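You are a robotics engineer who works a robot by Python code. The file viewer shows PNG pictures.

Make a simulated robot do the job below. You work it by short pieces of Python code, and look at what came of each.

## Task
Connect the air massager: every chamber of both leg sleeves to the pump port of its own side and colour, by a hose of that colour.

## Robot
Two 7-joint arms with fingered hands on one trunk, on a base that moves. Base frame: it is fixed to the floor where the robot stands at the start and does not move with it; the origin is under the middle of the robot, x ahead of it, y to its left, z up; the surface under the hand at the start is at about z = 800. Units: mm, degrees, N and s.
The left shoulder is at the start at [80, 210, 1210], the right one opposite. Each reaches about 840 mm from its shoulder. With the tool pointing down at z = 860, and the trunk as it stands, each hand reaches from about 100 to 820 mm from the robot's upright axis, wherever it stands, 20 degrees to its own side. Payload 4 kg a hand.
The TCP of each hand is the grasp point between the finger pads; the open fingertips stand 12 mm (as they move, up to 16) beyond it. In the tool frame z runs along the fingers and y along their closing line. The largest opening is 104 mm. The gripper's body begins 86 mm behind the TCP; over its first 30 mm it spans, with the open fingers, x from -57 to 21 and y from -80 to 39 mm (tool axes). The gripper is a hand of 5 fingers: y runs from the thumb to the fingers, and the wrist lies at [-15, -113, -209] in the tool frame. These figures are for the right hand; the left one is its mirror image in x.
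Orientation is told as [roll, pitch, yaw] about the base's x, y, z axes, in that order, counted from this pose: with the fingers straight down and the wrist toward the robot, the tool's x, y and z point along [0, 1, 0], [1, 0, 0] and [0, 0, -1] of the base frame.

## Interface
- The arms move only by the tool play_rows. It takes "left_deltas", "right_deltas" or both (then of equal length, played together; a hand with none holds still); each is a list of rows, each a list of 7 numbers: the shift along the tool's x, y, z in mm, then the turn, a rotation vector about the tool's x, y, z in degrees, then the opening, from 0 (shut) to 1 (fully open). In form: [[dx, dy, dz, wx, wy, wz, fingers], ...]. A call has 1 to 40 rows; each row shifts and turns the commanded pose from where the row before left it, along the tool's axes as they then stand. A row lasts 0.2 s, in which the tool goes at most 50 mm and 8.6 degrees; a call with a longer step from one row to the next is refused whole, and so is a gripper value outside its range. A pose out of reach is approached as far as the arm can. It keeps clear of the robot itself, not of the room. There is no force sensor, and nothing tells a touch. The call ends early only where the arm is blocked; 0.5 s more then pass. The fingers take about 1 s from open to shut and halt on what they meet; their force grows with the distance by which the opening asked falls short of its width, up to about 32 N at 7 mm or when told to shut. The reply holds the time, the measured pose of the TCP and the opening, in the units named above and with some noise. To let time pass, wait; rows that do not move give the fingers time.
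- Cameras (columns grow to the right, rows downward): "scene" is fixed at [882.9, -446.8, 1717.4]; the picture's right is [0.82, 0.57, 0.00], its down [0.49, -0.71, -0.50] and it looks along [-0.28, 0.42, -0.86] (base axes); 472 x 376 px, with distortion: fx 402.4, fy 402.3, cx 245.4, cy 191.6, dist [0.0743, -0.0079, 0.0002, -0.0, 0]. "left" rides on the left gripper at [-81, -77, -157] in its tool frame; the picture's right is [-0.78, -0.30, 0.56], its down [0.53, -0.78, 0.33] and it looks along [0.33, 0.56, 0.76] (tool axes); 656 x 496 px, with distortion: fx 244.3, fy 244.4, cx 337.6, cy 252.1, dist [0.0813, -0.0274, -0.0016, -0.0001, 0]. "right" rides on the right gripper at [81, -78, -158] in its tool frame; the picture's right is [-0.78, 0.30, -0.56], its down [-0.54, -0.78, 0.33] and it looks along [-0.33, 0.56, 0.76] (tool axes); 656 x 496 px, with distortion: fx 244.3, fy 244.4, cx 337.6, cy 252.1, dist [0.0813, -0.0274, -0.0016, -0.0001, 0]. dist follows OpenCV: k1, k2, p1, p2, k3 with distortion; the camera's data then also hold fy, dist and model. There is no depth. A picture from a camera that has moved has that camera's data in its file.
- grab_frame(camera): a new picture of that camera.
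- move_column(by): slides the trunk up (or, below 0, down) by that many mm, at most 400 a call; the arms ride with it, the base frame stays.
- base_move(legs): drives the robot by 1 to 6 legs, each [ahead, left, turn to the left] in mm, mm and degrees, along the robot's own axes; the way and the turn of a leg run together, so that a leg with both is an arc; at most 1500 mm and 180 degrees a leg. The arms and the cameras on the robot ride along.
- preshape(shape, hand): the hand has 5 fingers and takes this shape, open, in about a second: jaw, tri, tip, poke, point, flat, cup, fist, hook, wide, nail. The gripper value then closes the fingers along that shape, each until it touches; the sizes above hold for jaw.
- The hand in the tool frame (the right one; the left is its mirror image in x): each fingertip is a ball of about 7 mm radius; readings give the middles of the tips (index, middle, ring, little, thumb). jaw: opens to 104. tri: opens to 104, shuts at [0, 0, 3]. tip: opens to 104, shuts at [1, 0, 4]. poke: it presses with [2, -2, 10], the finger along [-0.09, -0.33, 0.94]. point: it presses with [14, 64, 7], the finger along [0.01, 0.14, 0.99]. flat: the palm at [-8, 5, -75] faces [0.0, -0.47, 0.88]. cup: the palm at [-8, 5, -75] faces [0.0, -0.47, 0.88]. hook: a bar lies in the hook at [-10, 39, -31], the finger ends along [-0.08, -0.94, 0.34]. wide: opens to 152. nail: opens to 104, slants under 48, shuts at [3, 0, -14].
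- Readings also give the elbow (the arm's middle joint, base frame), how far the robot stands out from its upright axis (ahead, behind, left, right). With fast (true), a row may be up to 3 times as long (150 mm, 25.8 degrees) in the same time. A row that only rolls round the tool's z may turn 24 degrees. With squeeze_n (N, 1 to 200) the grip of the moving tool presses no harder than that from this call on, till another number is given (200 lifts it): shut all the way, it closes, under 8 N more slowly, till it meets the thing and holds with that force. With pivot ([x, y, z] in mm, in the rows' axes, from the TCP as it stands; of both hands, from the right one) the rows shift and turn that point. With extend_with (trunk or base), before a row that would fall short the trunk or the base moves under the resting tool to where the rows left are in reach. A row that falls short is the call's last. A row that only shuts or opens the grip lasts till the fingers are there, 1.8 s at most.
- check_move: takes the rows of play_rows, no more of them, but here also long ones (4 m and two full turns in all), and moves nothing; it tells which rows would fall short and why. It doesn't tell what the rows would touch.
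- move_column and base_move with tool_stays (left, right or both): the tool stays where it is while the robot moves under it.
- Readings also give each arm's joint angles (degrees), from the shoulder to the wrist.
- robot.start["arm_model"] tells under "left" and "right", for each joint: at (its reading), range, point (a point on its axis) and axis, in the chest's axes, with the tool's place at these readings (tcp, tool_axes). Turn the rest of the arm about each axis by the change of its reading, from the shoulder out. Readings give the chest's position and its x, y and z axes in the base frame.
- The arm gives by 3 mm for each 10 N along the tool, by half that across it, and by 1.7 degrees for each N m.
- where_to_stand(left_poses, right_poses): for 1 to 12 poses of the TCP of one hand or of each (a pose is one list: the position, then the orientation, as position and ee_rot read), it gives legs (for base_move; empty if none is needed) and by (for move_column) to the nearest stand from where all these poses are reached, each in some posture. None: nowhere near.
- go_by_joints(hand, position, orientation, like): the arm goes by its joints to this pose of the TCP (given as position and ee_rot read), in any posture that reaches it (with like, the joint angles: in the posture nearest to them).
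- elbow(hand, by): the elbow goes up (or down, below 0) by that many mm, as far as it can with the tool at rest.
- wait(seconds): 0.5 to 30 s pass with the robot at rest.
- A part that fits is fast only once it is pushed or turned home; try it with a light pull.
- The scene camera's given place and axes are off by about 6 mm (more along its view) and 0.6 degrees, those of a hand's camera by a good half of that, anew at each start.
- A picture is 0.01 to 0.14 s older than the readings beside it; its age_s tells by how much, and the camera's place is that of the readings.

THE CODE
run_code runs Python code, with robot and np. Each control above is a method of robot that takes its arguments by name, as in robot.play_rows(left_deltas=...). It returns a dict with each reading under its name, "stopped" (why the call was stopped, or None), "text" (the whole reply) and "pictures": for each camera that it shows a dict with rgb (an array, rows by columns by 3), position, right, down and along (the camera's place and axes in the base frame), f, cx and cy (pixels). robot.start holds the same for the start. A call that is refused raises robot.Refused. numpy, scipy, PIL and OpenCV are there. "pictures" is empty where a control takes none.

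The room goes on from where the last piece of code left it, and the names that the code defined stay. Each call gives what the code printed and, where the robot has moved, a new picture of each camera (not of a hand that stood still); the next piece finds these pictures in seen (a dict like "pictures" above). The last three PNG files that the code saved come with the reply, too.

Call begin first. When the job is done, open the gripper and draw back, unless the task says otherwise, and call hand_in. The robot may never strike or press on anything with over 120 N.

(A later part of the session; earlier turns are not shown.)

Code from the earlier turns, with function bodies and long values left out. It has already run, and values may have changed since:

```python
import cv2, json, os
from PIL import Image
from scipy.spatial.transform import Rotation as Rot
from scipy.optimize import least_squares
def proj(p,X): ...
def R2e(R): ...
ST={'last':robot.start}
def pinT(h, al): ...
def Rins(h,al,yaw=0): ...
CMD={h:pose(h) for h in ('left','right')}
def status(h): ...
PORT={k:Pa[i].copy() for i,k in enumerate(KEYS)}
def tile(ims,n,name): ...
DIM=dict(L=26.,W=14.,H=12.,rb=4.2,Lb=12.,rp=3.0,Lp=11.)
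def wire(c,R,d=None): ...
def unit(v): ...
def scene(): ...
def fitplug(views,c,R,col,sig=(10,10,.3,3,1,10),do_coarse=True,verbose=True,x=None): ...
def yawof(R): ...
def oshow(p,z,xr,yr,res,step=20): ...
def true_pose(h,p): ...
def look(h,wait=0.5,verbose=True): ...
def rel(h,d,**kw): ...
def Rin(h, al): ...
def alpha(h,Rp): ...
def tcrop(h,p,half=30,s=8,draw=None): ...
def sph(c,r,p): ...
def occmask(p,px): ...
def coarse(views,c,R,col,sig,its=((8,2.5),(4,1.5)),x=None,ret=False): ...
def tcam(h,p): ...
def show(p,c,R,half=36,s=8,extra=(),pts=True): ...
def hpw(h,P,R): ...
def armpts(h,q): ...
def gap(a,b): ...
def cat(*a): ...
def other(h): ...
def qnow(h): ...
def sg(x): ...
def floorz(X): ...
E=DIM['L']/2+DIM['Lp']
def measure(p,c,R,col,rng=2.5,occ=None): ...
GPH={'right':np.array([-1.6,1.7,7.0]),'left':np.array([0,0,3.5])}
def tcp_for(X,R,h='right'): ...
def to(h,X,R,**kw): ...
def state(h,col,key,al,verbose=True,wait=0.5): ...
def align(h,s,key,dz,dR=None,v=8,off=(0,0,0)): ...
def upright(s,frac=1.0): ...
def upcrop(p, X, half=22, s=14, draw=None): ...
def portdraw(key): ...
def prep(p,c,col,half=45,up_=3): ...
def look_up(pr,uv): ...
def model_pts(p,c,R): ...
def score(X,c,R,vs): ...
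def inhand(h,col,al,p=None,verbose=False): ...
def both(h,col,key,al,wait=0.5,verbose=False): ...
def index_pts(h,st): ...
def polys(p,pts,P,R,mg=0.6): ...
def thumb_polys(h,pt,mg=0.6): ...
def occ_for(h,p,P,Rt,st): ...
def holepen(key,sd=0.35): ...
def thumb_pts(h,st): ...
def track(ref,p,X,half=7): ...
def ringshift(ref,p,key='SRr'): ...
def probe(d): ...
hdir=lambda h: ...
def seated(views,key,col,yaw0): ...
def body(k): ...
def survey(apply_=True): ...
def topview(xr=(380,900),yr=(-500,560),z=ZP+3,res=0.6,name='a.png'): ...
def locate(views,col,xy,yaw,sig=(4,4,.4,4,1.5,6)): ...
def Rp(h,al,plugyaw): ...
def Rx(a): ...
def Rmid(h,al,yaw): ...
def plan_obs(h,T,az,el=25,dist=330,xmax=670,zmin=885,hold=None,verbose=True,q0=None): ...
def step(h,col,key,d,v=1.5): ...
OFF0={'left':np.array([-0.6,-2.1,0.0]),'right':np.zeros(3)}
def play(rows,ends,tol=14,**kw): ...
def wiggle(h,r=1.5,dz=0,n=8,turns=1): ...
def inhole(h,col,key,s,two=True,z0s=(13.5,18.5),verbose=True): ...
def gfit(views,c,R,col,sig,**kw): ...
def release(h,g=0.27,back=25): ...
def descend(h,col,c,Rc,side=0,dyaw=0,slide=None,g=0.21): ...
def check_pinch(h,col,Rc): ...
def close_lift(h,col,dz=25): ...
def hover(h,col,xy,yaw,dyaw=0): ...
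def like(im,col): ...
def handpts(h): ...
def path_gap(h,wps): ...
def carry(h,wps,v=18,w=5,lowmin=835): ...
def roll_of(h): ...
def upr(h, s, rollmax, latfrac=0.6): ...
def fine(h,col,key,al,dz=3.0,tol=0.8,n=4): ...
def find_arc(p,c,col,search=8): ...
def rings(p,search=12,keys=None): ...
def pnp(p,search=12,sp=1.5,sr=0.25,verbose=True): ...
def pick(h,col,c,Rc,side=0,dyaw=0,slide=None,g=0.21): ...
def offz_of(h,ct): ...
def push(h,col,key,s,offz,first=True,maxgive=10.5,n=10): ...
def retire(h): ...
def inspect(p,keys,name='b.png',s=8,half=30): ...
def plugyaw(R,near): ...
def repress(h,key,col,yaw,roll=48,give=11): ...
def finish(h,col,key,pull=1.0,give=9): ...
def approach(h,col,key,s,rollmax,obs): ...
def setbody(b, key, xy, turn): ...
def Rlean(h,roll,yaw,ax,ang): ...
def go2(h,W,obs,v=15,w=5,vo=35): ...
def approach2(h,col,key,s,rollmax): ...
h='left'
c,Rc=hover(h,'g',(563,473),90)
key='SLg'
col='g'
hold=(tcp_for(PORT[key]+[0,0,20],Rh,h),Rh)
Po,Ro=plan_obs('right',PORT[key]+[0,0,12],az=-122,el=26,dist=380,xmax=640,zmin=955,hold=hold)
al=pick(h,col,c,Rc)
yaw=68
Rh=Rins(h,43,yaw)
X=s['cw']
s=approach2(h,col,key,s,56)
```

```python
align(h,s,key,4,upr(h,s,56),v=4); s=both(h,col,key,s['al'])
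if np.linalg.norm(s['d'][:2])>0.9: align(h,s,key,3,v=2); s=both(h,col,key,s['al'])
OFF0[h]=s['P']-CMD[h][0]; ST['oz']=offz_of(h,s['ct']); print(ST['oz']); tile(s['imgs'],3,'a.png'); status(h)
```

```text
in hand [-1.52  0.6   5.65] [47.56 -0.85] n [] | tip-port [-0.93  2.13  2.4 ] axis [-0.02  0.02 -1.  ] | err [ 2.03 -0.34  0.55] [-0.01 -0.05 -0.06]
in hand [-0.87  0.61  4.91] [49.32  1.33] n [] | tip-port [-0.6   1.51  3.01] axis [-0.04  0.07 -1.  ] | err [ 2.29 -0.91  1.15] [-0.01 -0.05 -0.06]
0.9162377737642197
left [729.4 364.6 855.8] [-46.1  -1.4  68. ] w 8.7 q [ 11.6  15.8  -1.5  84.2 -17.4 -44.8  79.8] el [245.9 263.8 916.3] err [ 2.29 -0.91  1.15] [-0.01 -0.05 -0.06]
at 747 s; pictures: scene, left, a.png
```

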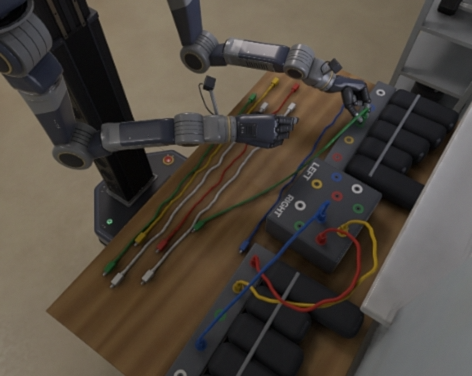

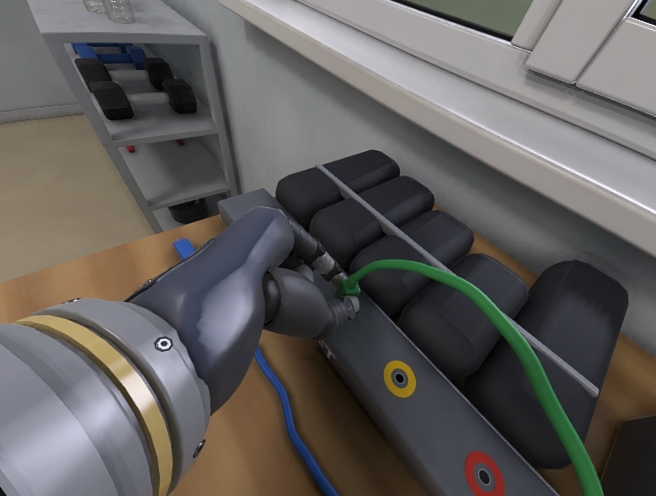

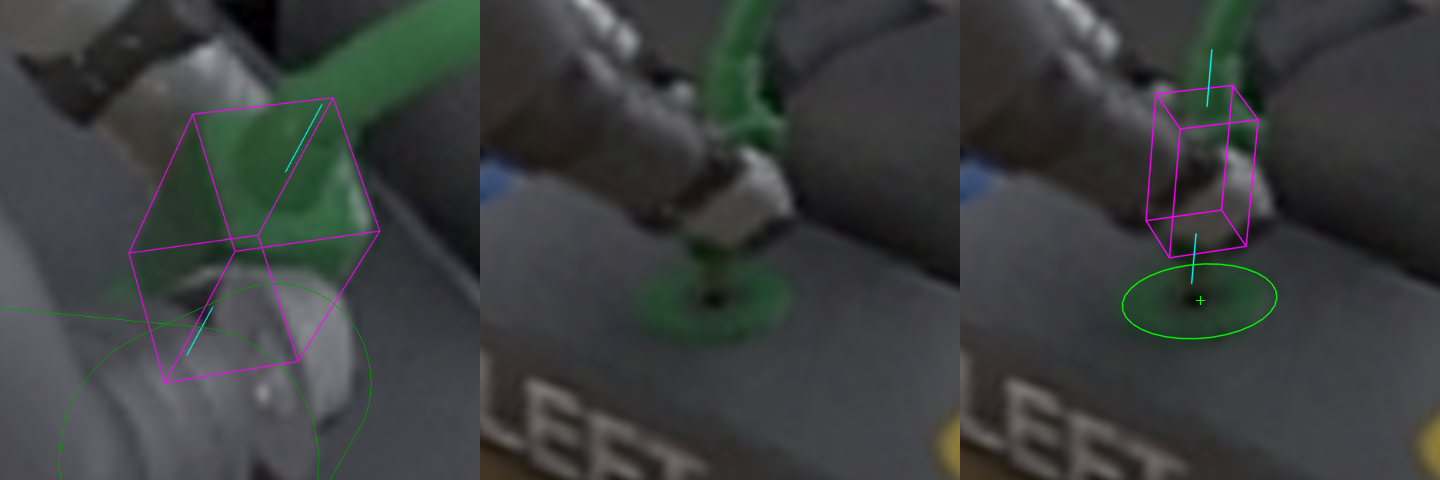

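```python
s['d'][:2]*=0.5
s=push(h,col,key,s,ST['oz'],first=True); status(h)
```

```text
in hole: gap 11.9 centre [ 2.44 -0.2 ] in hand [-2.12  1.83  5.05] cands [(0.399, 11.9), (0.285, 1.4)]
   pinch-port [ 0.02 -0.5  22.66] give [ 0.71 -0.45  4.36]
   depth by hand: gap 11.1
in hole: gap 11.0 centre [1.66 0.06] in hand [-2.    2.25  5.32] cands [(0.383, 11.0), (0.379, 9.1)]
   pinch-port [-1.02 -0.59 21.94] give [ 1.36 -0.69  5.13]
   depth by hand: gap 10.4
not in the hole?
left [728.7 363.8 851.5] [-46.6  -1.8  68. ] w 7.2 q [ 11.4  15.4  -1.5  83.8 -18.  -43.4  80.5] el [245.8 262.9 915.1] err [ 3.12 -1.39  4.8 ] [ 0.18 -0.66 -0.08]
at 753 s; pictures: scene, a.png
```

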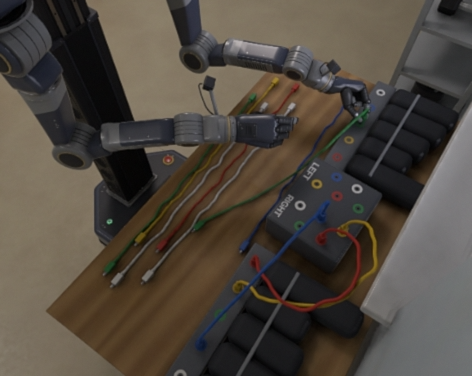

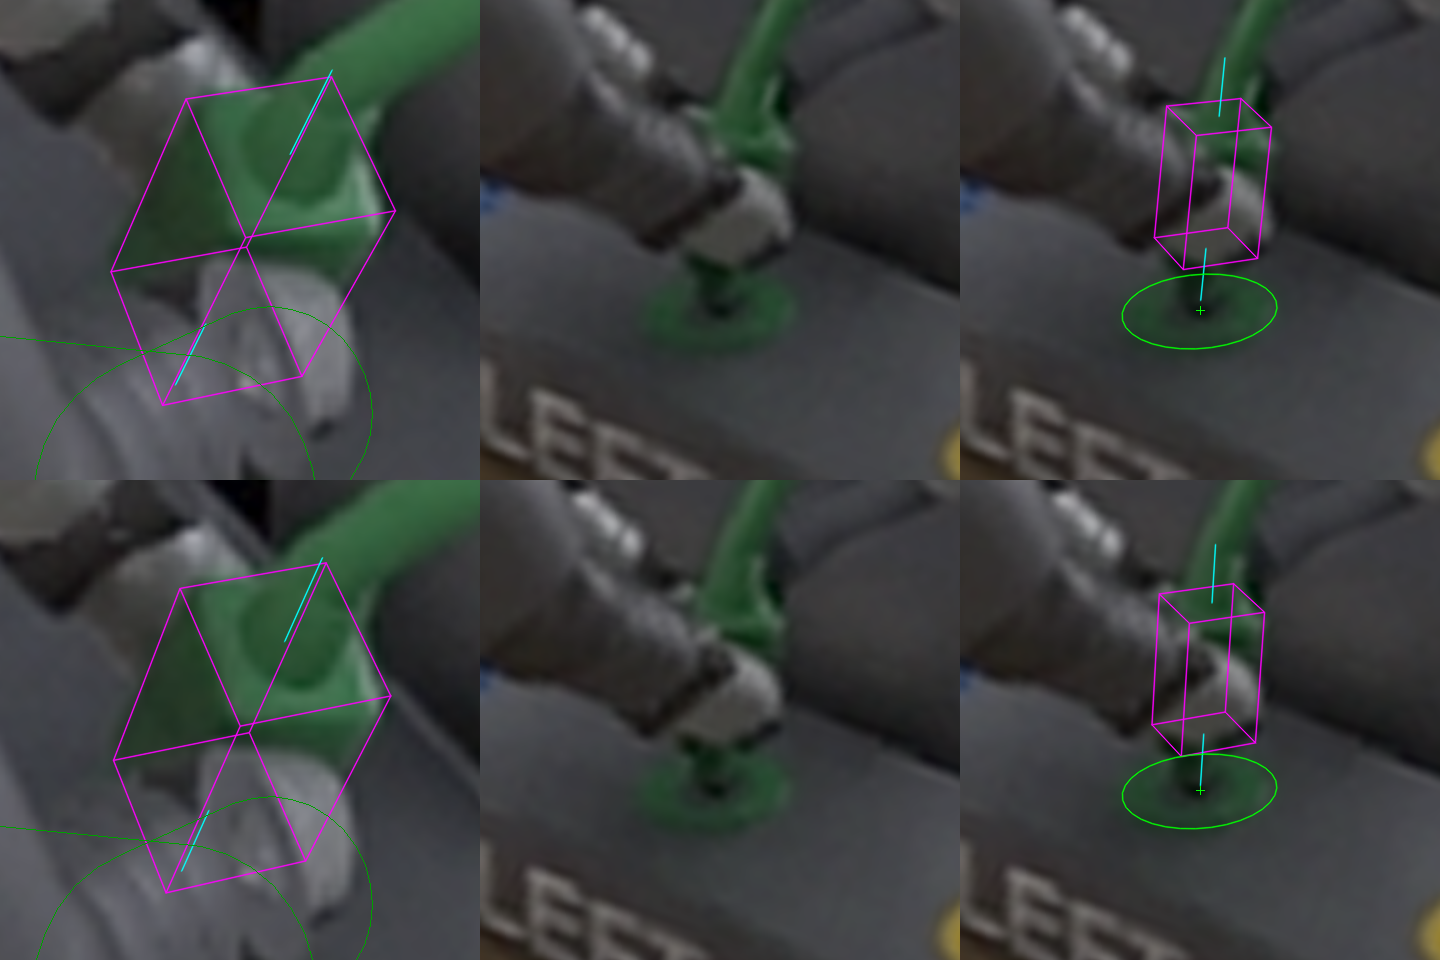

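```python
def free2(h,col,key,s,c0=None,Rw0=None,sig=(2.5,2,2,6,7,7)):
    views=[occ_for(h,s['p'],s['P'],s['Rt'],s['p']['st']),occ_for(h,s['po'],s['P'],s['Rt'],s['p']['st'])]
    c0=s['hc'] if c0 is None else c0; Rw0=s['hR'] if Rw0 is None else Rw0
    c,R=gfit(views,c0,Rw0,'Y' if col=='y' else col,sig); print('free fit: centre',c-PORT[key],'axis',R[:,0],'tip',c+E*R[:,0]-PORT[key],'in hand',s['Rt'].T@(c-s['P']),np.array(alpha(h,s['Rt'].T@R)),ST['gs'])
    X=PORT[key]+[0,0,12]
    return c,R,[show(views[0],c,R,24,10),upcrop(s['po'],X,16,15),upcrop(s['po'],X,16,15,wire(c,R)+portdraw(key))]
c2,R2,im=free2(h,col,key,s)
ct,Rpt,pt=inhand(h,col,52,s['p']); print(ct,alpha(h,Rpt),'tip',s['P']+s['Rt']@(ct+E*Rpt[:,0])-PORT[key],s['Rt']@Rpt[:,0])
tile(im+[cv2.resize(show(pt,ct,Rpt,24,10),(480,480)),tcrop(h,s['p'],24,10)],3,'a.png'); print(ST['last'][h+'_fingertips'])
```

```text
free fit: centre [ 1.44  0.25 24.74] axis [-0.06  0.07 -1.  ] tip [0.19 1.91 2.14] in hand [-2.75  2.38  4.24] [51.02  0.95] (0.41, 0.0)
[-2.89  0.7   2.32] (np.float64(53.31754713402411), np.float64(-2.2988521861870206)) tip [-2.98 -0.06  3.57] [-0.11  0.04 -0.99]
[[-0.7, 11.4, 4.4], [8.0, -3.1, -59.5], [24.9, -4.3, -64.9], [36.4, -5.0, -70.2], [-0.8, -6.3, 1.2]]
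at 753 s; pictures: a.png
```

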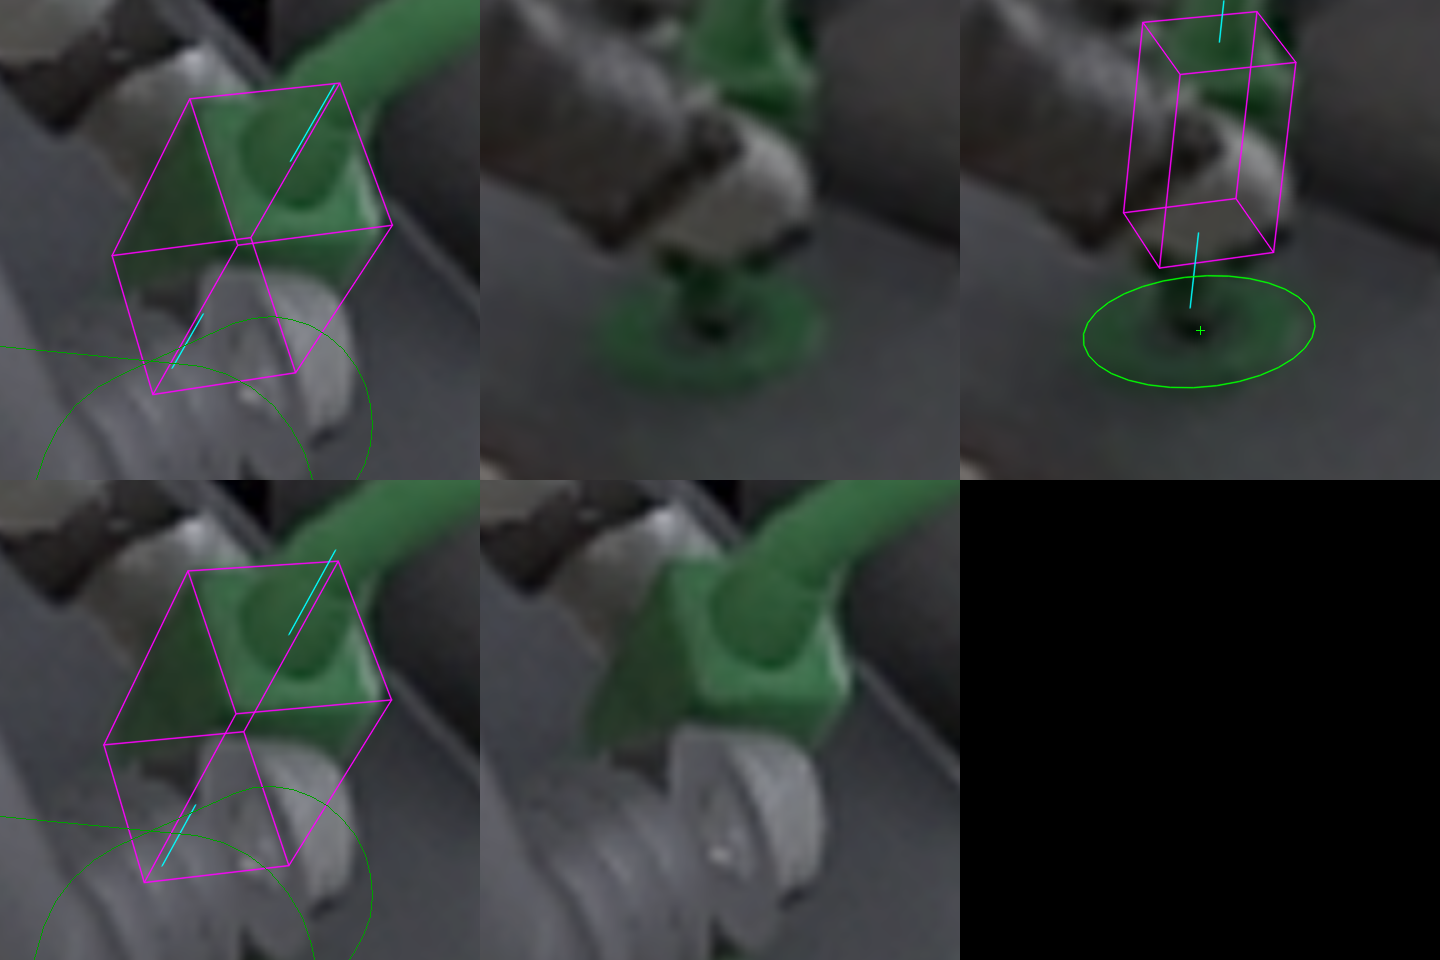

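```python
rel(h,[1.0,-0.5,7.5],v=4)
s=both(h,col,key,52)
c2,R2,im=free2(h,col,key,s,s['cw'],s['Rw']); print(ST['last'][h+'_fingertips'][0],ST['last'][h+'_fingertips'][4])
tile(s['imgs']+im,3,'a.png')
```

```text
in hand [-1.14  0.54  6.38] [52.66 12.3 ] n [] | tip-port [0.99 3.69 3.28] axis [-0.02  0.26 -0.97] | err [ 2.72 -3.19  2.  ] [-0.01 -0.05 -0.16]
free fit: centre [ 1.73 -2.15 25.55] axis [ 0.03  0.31 -0.95] tip [2.4  4.86 3.97] in hand [-1.62  0.77  6.36] [51.31 15.96] (0.44, 0.1)
[-4.3, 10.3, 4.1] [0.6, -9.6, 1.8]
at 755 s; pictures: scene, left, a.png
```

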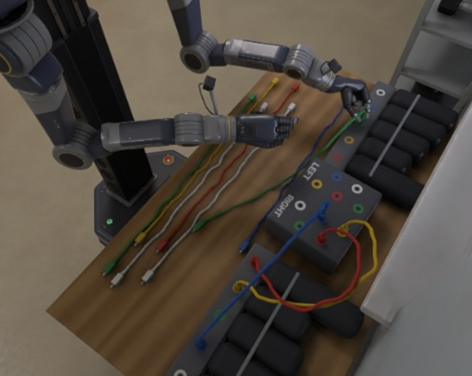

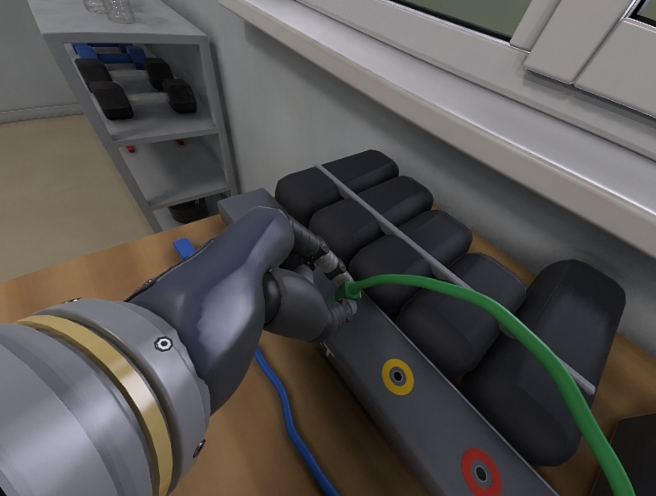

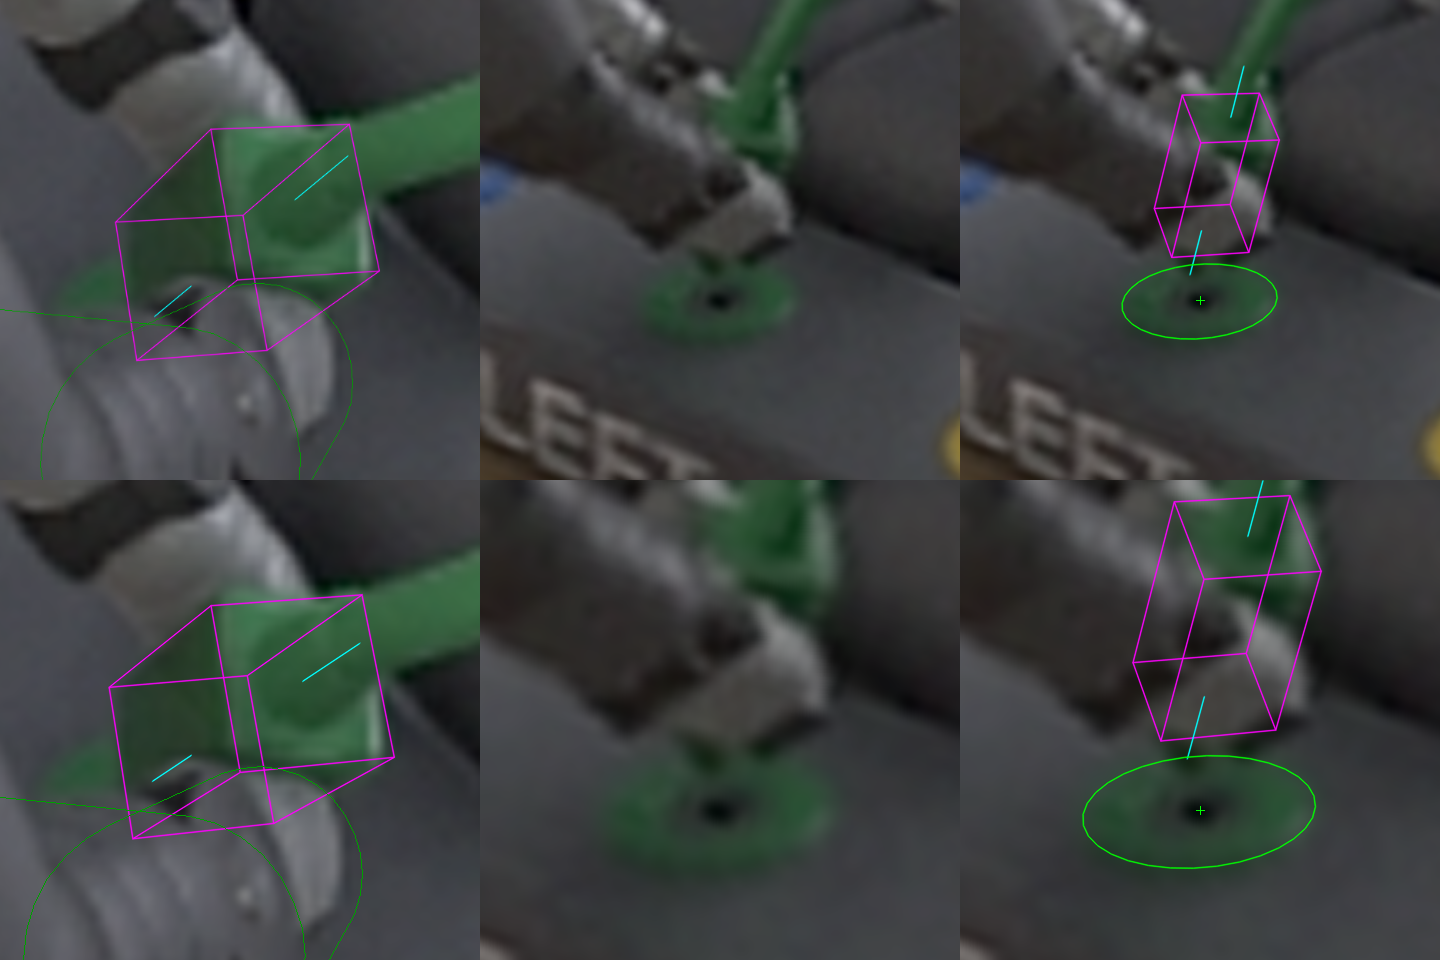

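```python
def both2(h,col,key,al,prev=None):
    s=both(h,col,key,al)
    c0,Rw0=(s['cw'],s['Rw']) if prev is None else (s['P']+s['Rt']@prev['ct'],s['Rt']@prev['Rpt'])
    c2,R2,im=free2(h,col,key,s,c0,Rw0); s['imgs']=im
    s['cw'],s['Rw']=c2,R2; s['d']=c2+E*R2[:,0]-PORT[key]; s['ct']=s['Rt'].T@(c2-s['P']); s['Rpt']=s['Rt'].T@R2; s['al']=alpha(h,s['Rpt'])[0]
    return s
s['cw'],s['Rw']=c2,R2; s['ct']=s['Rt'].T@(c2-s['P']); s['Rpt']=s['Rt'].T@R2
align(h,s,key,3.5,upr(h,s,56,latfrac=0.85),v=6)
s=both2(h,col,key,s['al'],s); status(h); print(ST['last'][h+'_fingertips'][0],ST['last'][h+'_fingertips'][4])
tile(s['imgs'],3,'a.png')
```

```text
in hand [-4.03  0.61  5.46] [52.83 -1.8 ] n [] | tip-port [-2.72 -5.78  6.71] axis [-0.12 -0.23 -0.97] | err [ 2.47 -2.51  2.1 ] [ 0.05 -0.29  0.04]
free fit: centre [ 0.83  0.33 30.74] axis [ 0.08 -0.13 -0.99] tip [ 2.74 -2.58  8.31] in hand [-6.1   1.36  4.36] [44.17  7.82] (0.37, 2.4)
left [726.9 364.1 856.5] [-51.6  12.9  67.5] w 7.6 q [ 15.2  17.5   1.2  84.1   1.3 -49.8  74.3] el [254.2 271.1 919. ] err [ 2.47 -2.51  2.1 ] [ 0.05 -0.29  0.04]
[-4.3, 10.3, 4.1] [-4.2, -11.3, 3.1]
at 761 s; pictures: scene, left, a.png
```

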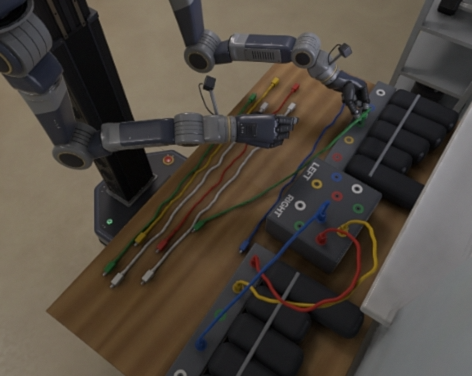

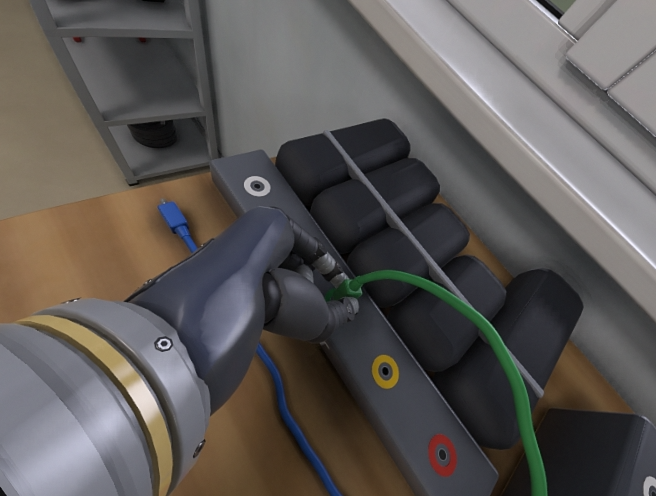

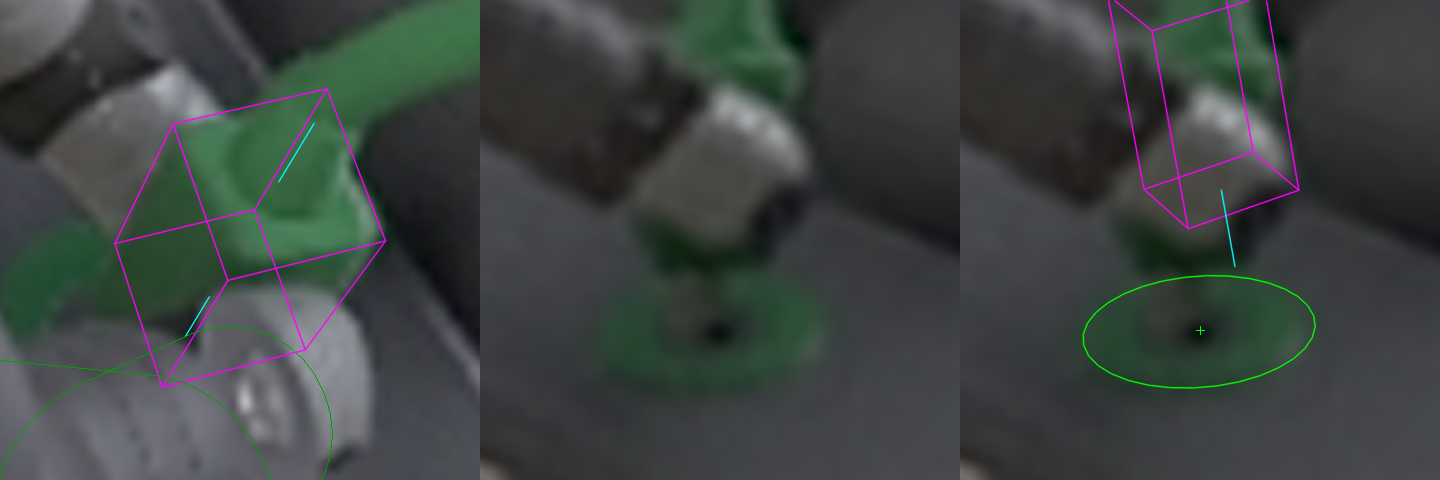

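```python
views=[occ_for(h,s['p'],s['P'],s['Rt'],s['p']['st']),occ_for(h,s['po'],s['P'],s['Rt'],s['p']['st'])]
ims=[]
for a0 in (52,60,68):
    c0=s['P']+s['Rt']@(GPH[h]+1.0*pinT(h,a0)); c2,R2,im=free2(h,col,key,s,c0,s['Rt']@Rin(h,a0),sig=(1.5,0.8,1.5,4,4,4)); ims+=[im[0],im[2]]
tile(ims,4,'a.png')
```

```text
free fit: centre [-0.54 -0.51 24.56] axis [-0.25 -0.19 -0.95] tip [-6.27 -4.88  3.03] in hand [-0.56  1.48  7.55] [60.7 -3.2] (0.34, 3.8)
free fit: centre [-0.74 -0.34 24.43] axis [-0.31 -0.15 -0.94] tip [-7.71 -3.8   3.1 ] in hand [-0.32  1.59  7.42] [64.56 -2.43] (0.36, 0.0)
free fit: centre [-1.35 -0.28 24.33] axis [-0.35 -0.16 -0.92] tip [-9.34 -3.89  3.4 ] in hand [0.14 1.44 7.05] [66.91 -3.95] (0.36, 0.1)
at 761 s; pictures: a.png
```

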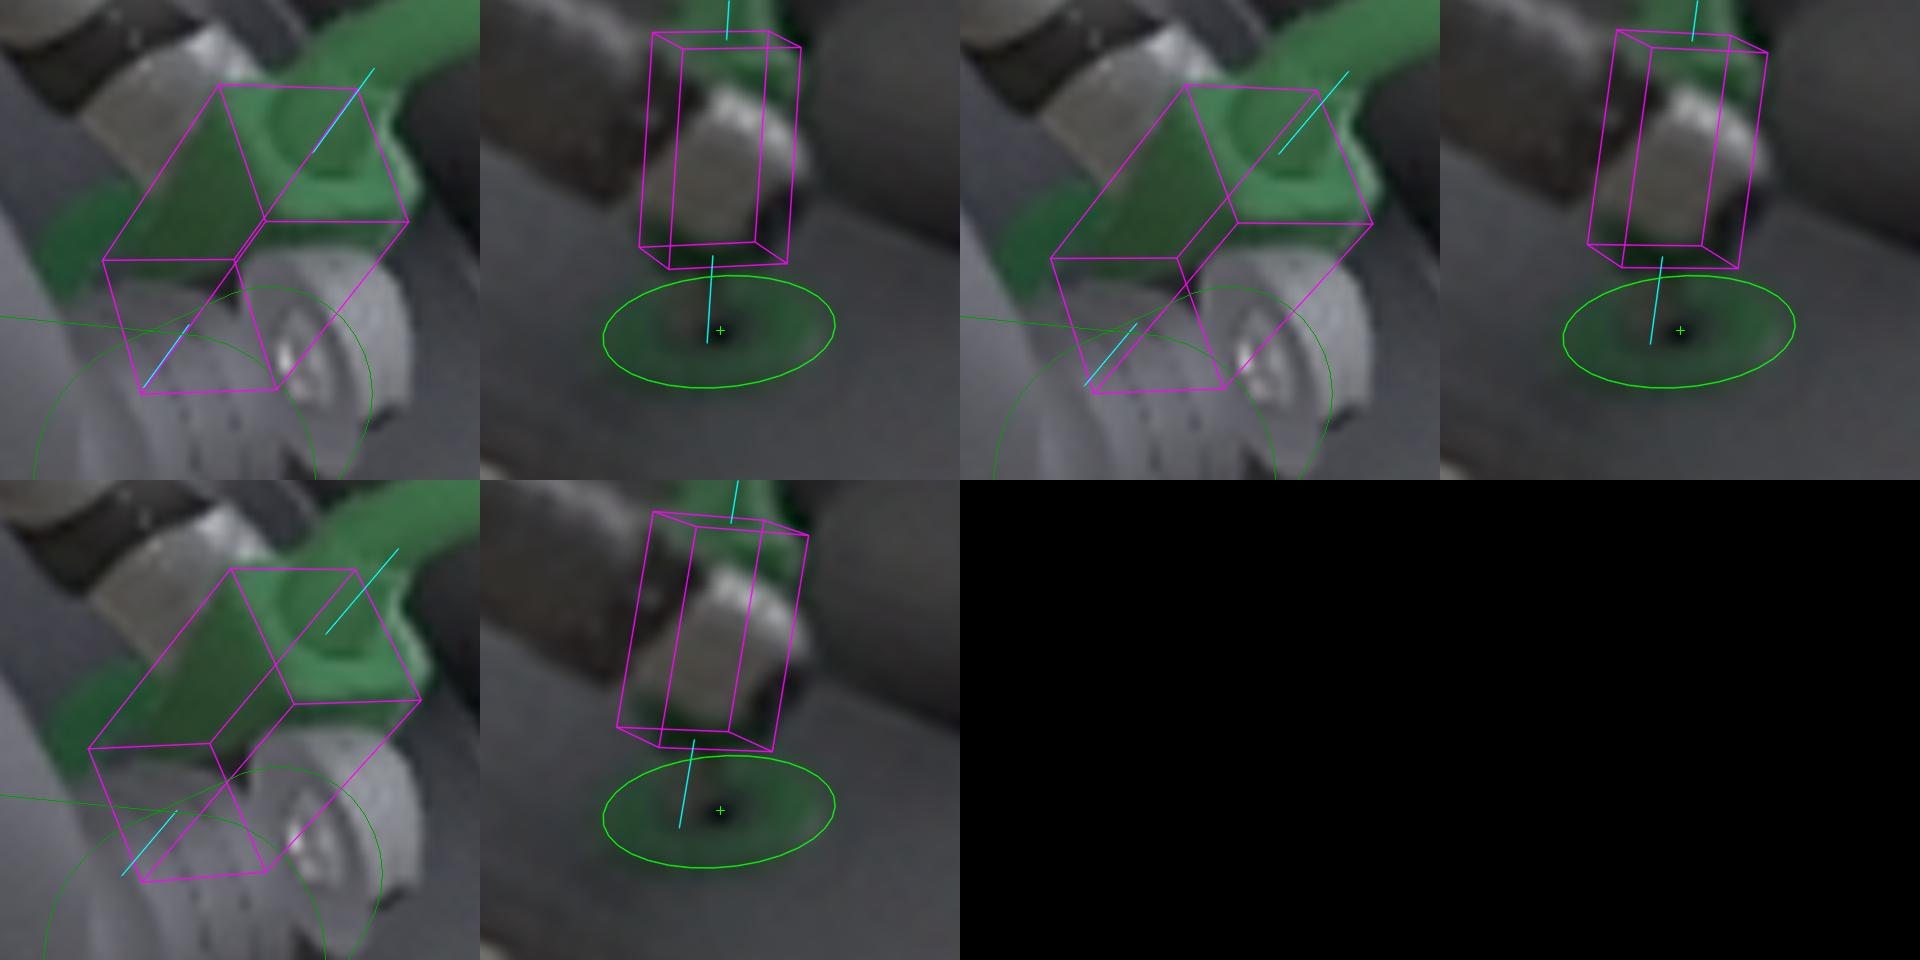

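```python
print(DIM,E)
def zoom(p,X,half=20,sc=20,gam=1.0):
    u=proj(p,X); x0,y0=int(round(u[0]))-half,int(round(u[1]))-half
    im=p['rgb'][max(y0,0):y0+2*half,max(x0,0):x0+2*half].astype(float); im=np.clip(im/np.percentile(im,99.5),0,1)**(0.7*gam)*255
    im=cv2.resize(im.astype(np.uint8),None,fx=sc,fy=sc,interpolation=cv2.INTER_CUBIC)
    return im,(x0,y0,sc)
def unz(Z,uv): return np.array(Z[:2])+(np.array(uv,float)+0.5)/Z[2]-0.5
X=s['P']+s['Rt']@GPH[h]
za,Za=zoom(s['p'],X,20,20); zb,Zb=zoom(s['po'],X-[0,0,4],20,20)
Image.fromarray(np.hstack([za,zb])).save('a.png')
```

```text
{'L': 25.0, 'W': 13.0, 'H': 13.0, 'rb': 4.1, 'Lb': 11, 'rp': 2.6, 'Lp': 10.2} 22.7
at 761 s; pictures: a.png
```

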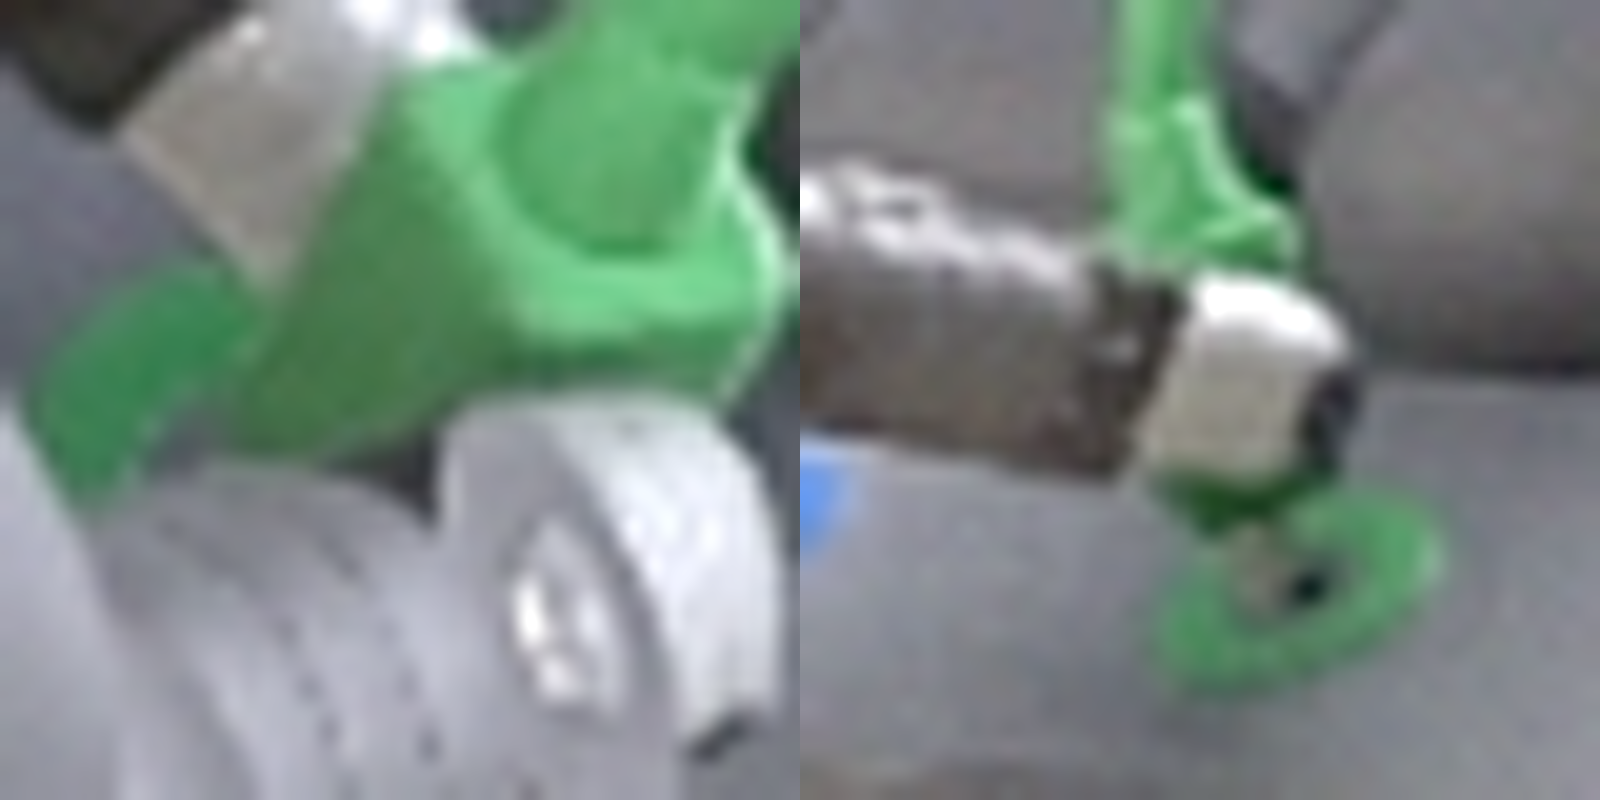

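```python
def mfit(h,s,key,pts,lines=(),al0=58,wprior=0.15):
    c0=s['P']+s['Rt']@GPH[h]; Ra=s['Rt']@Rin(h,al0)
    def pose_(x): return c0+x[:3],Ra@Rot.from_rotvec(np.radians(x[3:])).as_matrix()
    def f(x):
        c,R=pose_(x); r=[]
        for p,Z,L,uv in pts: r+=list((proj(p,c+R@np.array(L,float))-unz(Z,uv))/0.5)
        for p,Z,L1,L2,uv in lines:
            a,b=proj(p,c+R@np.array(L1,float)),proj(p,c+R@np.array(L2,float)); d=unit(b-a); w=unz(Z,uv)-a; r.append((d[0]*w[1]-d[1]*w[0])/0.4)
        t=s['Rt'].T@x[:3]
        return np.r_[r,t/[4,1.2,4],x[3:]/15]
    o=least_squares(f,np.zeros(6),loss='soft_l1'); c,R=pose_(o.x)
    print('manual fit: centre',c-PORT[key],'axis',R[:,0],'tip',c+E*R[:,0]-PORT[key],'in hand',s['Rt'].T@(c-s['P']),np.array(alpha(h,s['Rt'].T@R)),'res',o.fun[:-6].round(1))
    s['cw'],s['Rw']=c,R; s['d']=c+E*R[:,0]-PORT[key]; s['ct']=s['Rt'].T@(c-s['P']); s['Rpt']=s['Rt'].T@R; s['al']=alpha(h,s['Rpt'])[0]
    X=PORT[key]+[0,0,12]
    s['imgs']=[show(s['p'],c,R,24,10),upcrop(s['po'],X,16,15),upcrop(s['po'],X,16,15,wire(c,R)+portdraw(key))]
    return s
p,po=s['p'],s['po']
s=mfit(h,s,key,[(p,Za,(-12.5,6.5,-6.5),(385,65)),(p,Za,(-12.5,-6.5,-6.5),(512,342)),(p,Za,(-12.5,-6.5,6.5),(792,305)),
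   (po,Zb,(22,0,0),(463,598)),(po,Zb,(-12.5,-6.5,6.5),(503,228)),(po,Zb,(12.5,-6.5,-6.5),(408,538)),(po,Zb,(-23.5,0,0),(357,112))],
   [(p,Za,(-12.5,6.2,-6.2),(12.5,6.2,-6.2),(300,250)),(p,Za,(-12.5,6.2,-6.2),(12.5,6.2,-6.2),(228,415))])
tile(s['imgs'],3,'a.png')
```

```text
manual fit: centre [-0.9  -1.18 24.11] axis [-0.33 -0.27 -0.9 ] tip [-8.48 -7.24  3.59] in hand [-0.04  0.83  7.87] [63.63 -9.39] res [ 0.2  1.4  0.4 -1.3 -0.8  1.7  3.6  1.3 -1.2 -3.7  1.6 -1.1  0.1 -1.4 -0.  -2.7]
at 761 s; pictures: a.png
```

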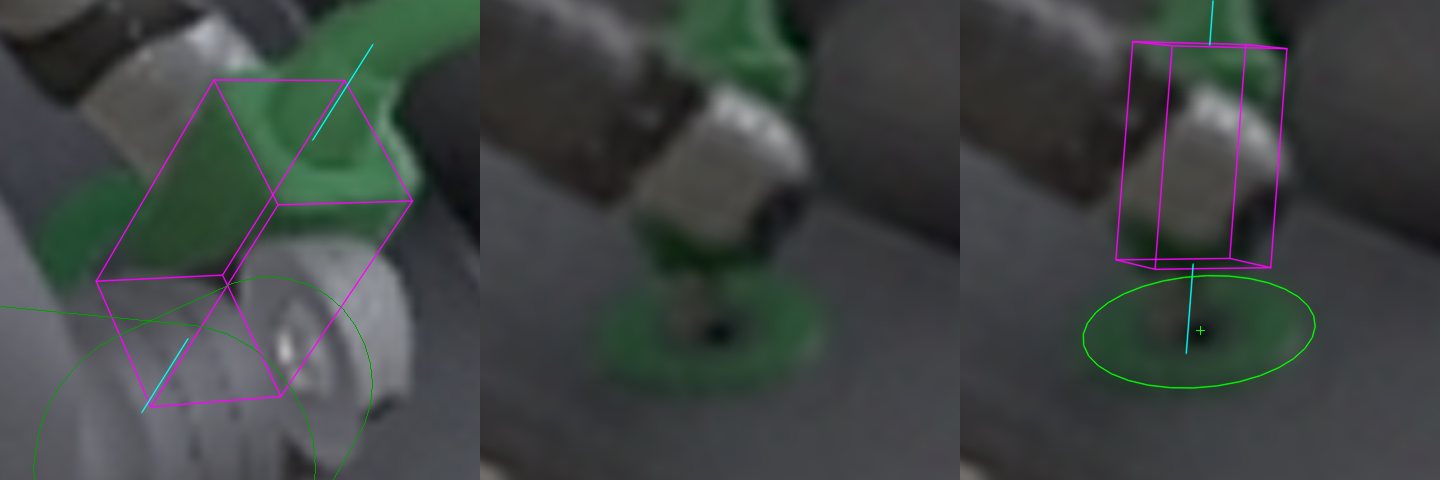

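```python
a=unit(np.array([-0.27,-0.11,-0.955])); y=unit(np.cross(np.cross(a,s['Rt'][:,1]),a)); s['Rw']=np.stack([a,y,np.cross(a,y)],1); s['cw']=PORT[key]+[-0.5,-0.3,24.5]
print(s['cw']+E*a-PORT[key])
align(h,s,key,2.5,upr(h,s,56,latfrac=0.8),v=6)
def peek(h,key,wait=0.5):
    p=look(h,wait=wait,verbose=False); P,Rt=true_pose(h,p); po=look(other(h),wait=0,verbose=False); s=dict(p=p,po=po,P=P,Rt=Rt); X=P+Rt@GPH[h]
    f=ST['last'][h+'_fingertips']; print('pinch-port',X-PORT[key],'give',P-CMD[h][0]-OFF0[h],'index',f[0],'thumb',f[4],'e',R2e(Rt))
    return s
def peekimg(h,key,s,als=(54,60,66)):
    best=None
    for a0 in als:
        c0=s['P']+s['Rt']@(GPH[h]+1.0*pinT(h,a0)); c2,R2,im=free2(h,key[2],key,s,c0,s['Rt']@Rin(h,a0),sig=(1.5,0.8,1.5,4,4,4))
        if best is None or ST['sc']>best[0]: best=(ST['sc'],c2,R2,im)
    sc,c,R,im=best; s['cw'],s['Rw']=c,R; s['d']=c+E*R[:,0]-PORT[key]; s['ct']=s['Rt'].T@(c-s['P']); s['Rpt']=s['Rt'].T@R; s['al']=alpha(h,s['Rpt'])[0]; s['imgs']=im
    print('best',s['d'],s['al']); tile(im,3,'a.png'); return s
s=peek(h,key); s=peekimg(h,key,s)
```

```text
[-6.64 -2.8   2.79]
pinch-port [-1.73 -0.69 25.17] give [-0.79 -1.33  0.39] index [-2.7, 11.2, 3.6] thumb [-0.5, -10.1, 1.1] e [-57.79   3.2   66.44]
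free fit: centre [ 0.52 -1.17 26.42] axis [ 0.03  0.06 -1.  ] tip [1.1  0.17 3.76] in hand [-1.68  0.99  5.93] [57.8   6.88] (0.39, 0.1)
free fit: centre [-0.03 -1.31 26.47] axis [-0.07  0.02 -1.  ] tip [-1.56 -0.89  3.82] in hand [-1.46  0.63  5.53] [61.76  2.64] (0.4, 0.0)
free fit: centre [-0.34 -1.33 26.29] axis [-0.21  0.04 -0.98] tip [-5.13 -0.39  4.12] in hand [-1.16  0.51  5.39] [69.9   0.47] (0.4, 0.1)
best [1.1  0.17 3.76] 57.801051210132634
at 763 s; pictures: scene, left, a.png
```

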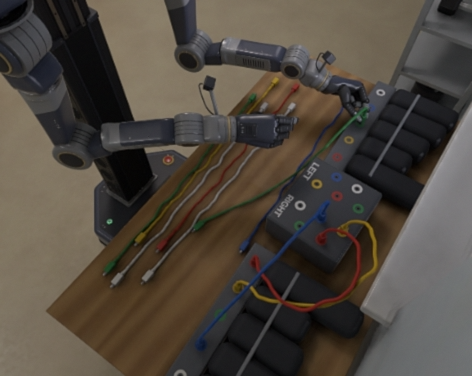

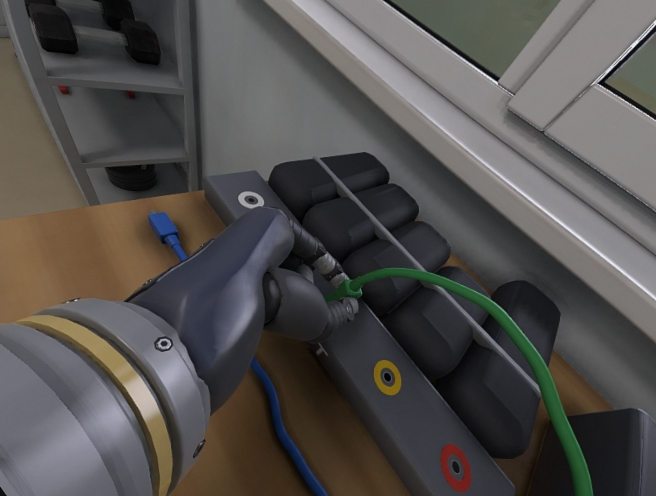

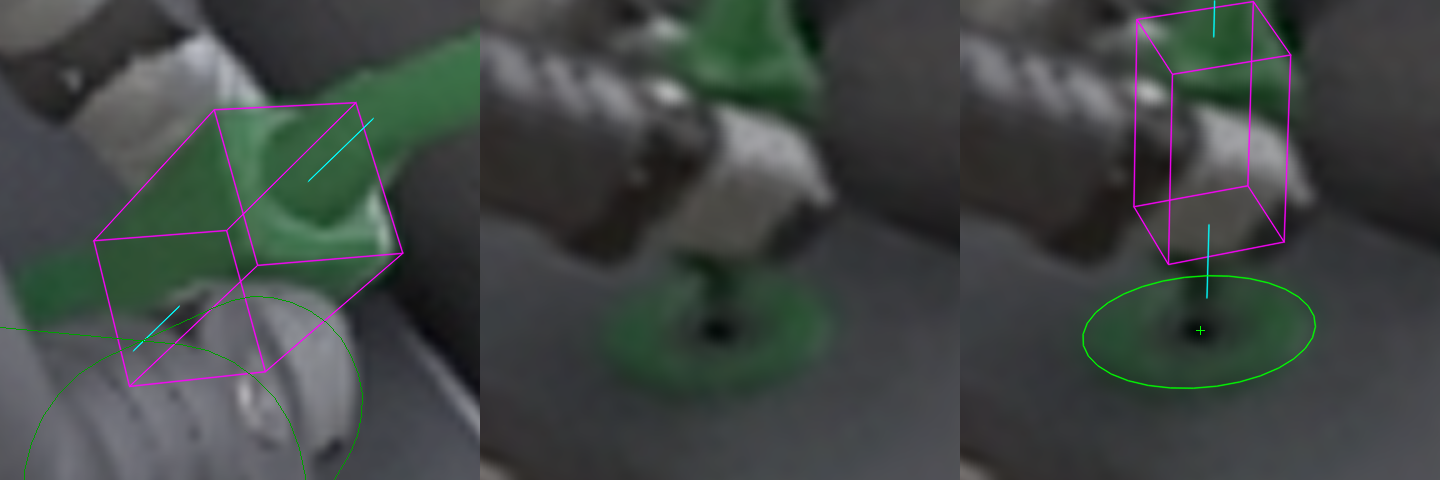

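```python
OFF0[h]=s['P']-CMD[h][0]; ST['oz']=offz_of(h,s['ct']); print(ST['oz'])
s=step(h,col,key,[-0.6,-0.3,-5.5],v=3); tile(s['himgs'],3,'a.png')
```

```text
1.2551370521466503
in hole: gap 8.1 centre [ 1.35 -0.36] in hand [-1.25  1.69  7.18] cands [(0.425, 8.1), (0.425, 8.2)]
   pinch-port [-1.92 -0.14 20.37] give [0.39 0.85 0.68]
at 765 s; pictures: scene, left, a.png
```

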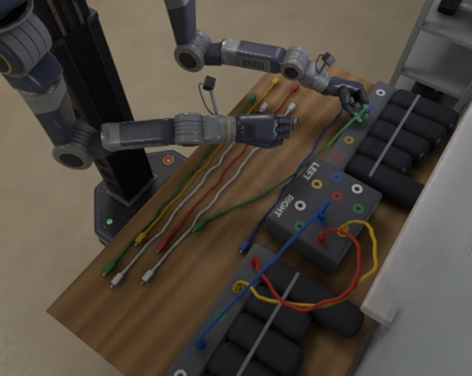

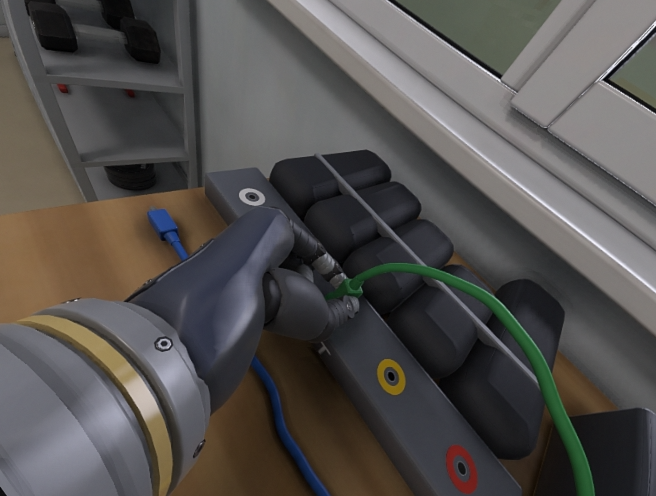

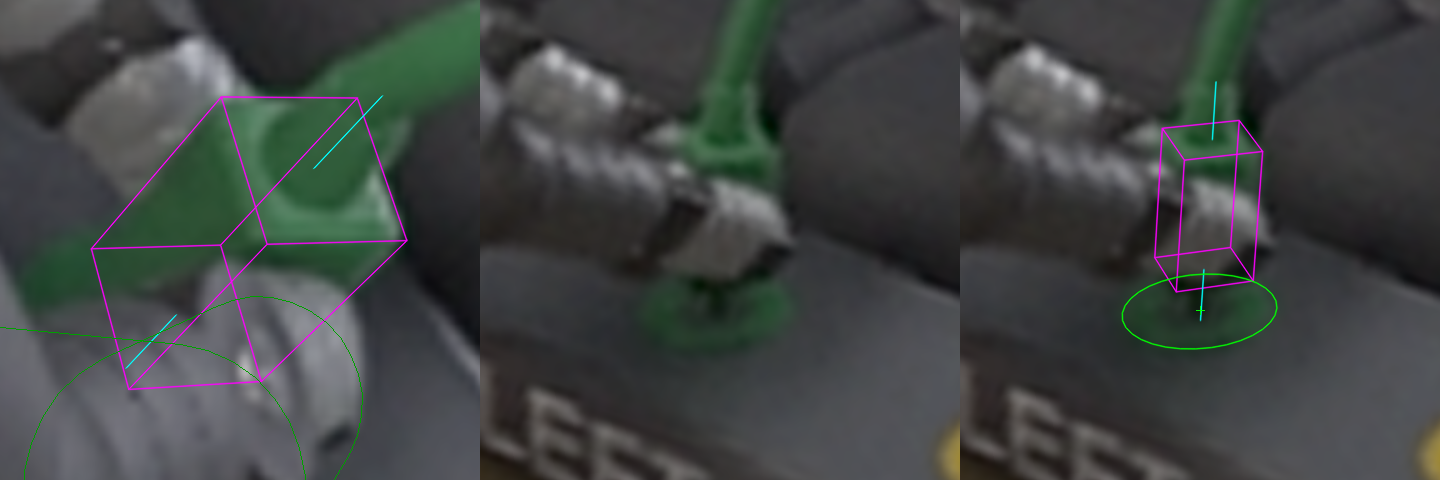

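```python
ST['oz']=0.3
s=step(h,col,key,[-0.8,0.3,-3],v=2)
s=push(h,col,key,s,ST['oz'],first=False); status(h)
```

```text
in hole: gap 7.9 centre [1.04 0.09] in hand [-2.12  1.38  6.44] cands [(0.419, 7.9), (0.418, 7.9)]
   pinch-port [-1.98  0.47 19.08] give [1.13 1.16 2.4 ]
in hole: gap 8.5 centre [-0.31 -0.34] in hand [-2.35  1.13  5.47] cands [(0.403, 8.5), (0.399, 7.3)]
   pinch-port [-2.59 -0.04 18.9 ] give [1.23 0.7  3.21]
   depth by hand: gap 6.7
in hole: gap 6.0 centre [1.08 0.14] in hand [-2.11  1.65  6.47] cands [(0.399, 6.0), (0.398, 5.8)]
   pinch-port [-2.05  0.29 17.19] give [1.54 0.79 4.99]
   depth by hand: gap 5.0
in hole: gap 5.9 centre [ 0.16 -0.17] in hand [-2.74  1.32  5.56] cands [(0.404, 5.9), (0.398, 4.2)]
   pinch-port [-2.45  0.05 16.  ] give [1.89 0.65 7.28]
   depth by hand: gap 3.8
in hole: gap 1.7 centre [-0.46 -0.02] in hand [-2.42  1.65  5.77] cands [(0.415, 1.7), (0.415, 1.8)]
   pinch-port [-3.2  -0.07 12.26] give [1.25 0.41 6.75]
   depth by hand: gap 0.1
in hole: gap 1.4 centre [-0.32 -0.05] in hand [-2.48  1.54  5.77] cands [(0.411, 1.4), (0.41, 1.2)]
   pinch-port [-3.03  0.02 11.88] give [1.4  0.5  9.86]
   depth by hand: gap -0.3
HOME
left [726.9 364.1 841. ] [-58.9   2.6  66.3] w 7.3 q [ 14.1  11.3   1.2  80.6  -3.1 -27.9  75.5] el [222.6 259.4 911.3] err [ 3.12 -2.43 10.15] [-0.   -1.14 -0.25]
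at 772 s; pictures: scene, left, a.png
```

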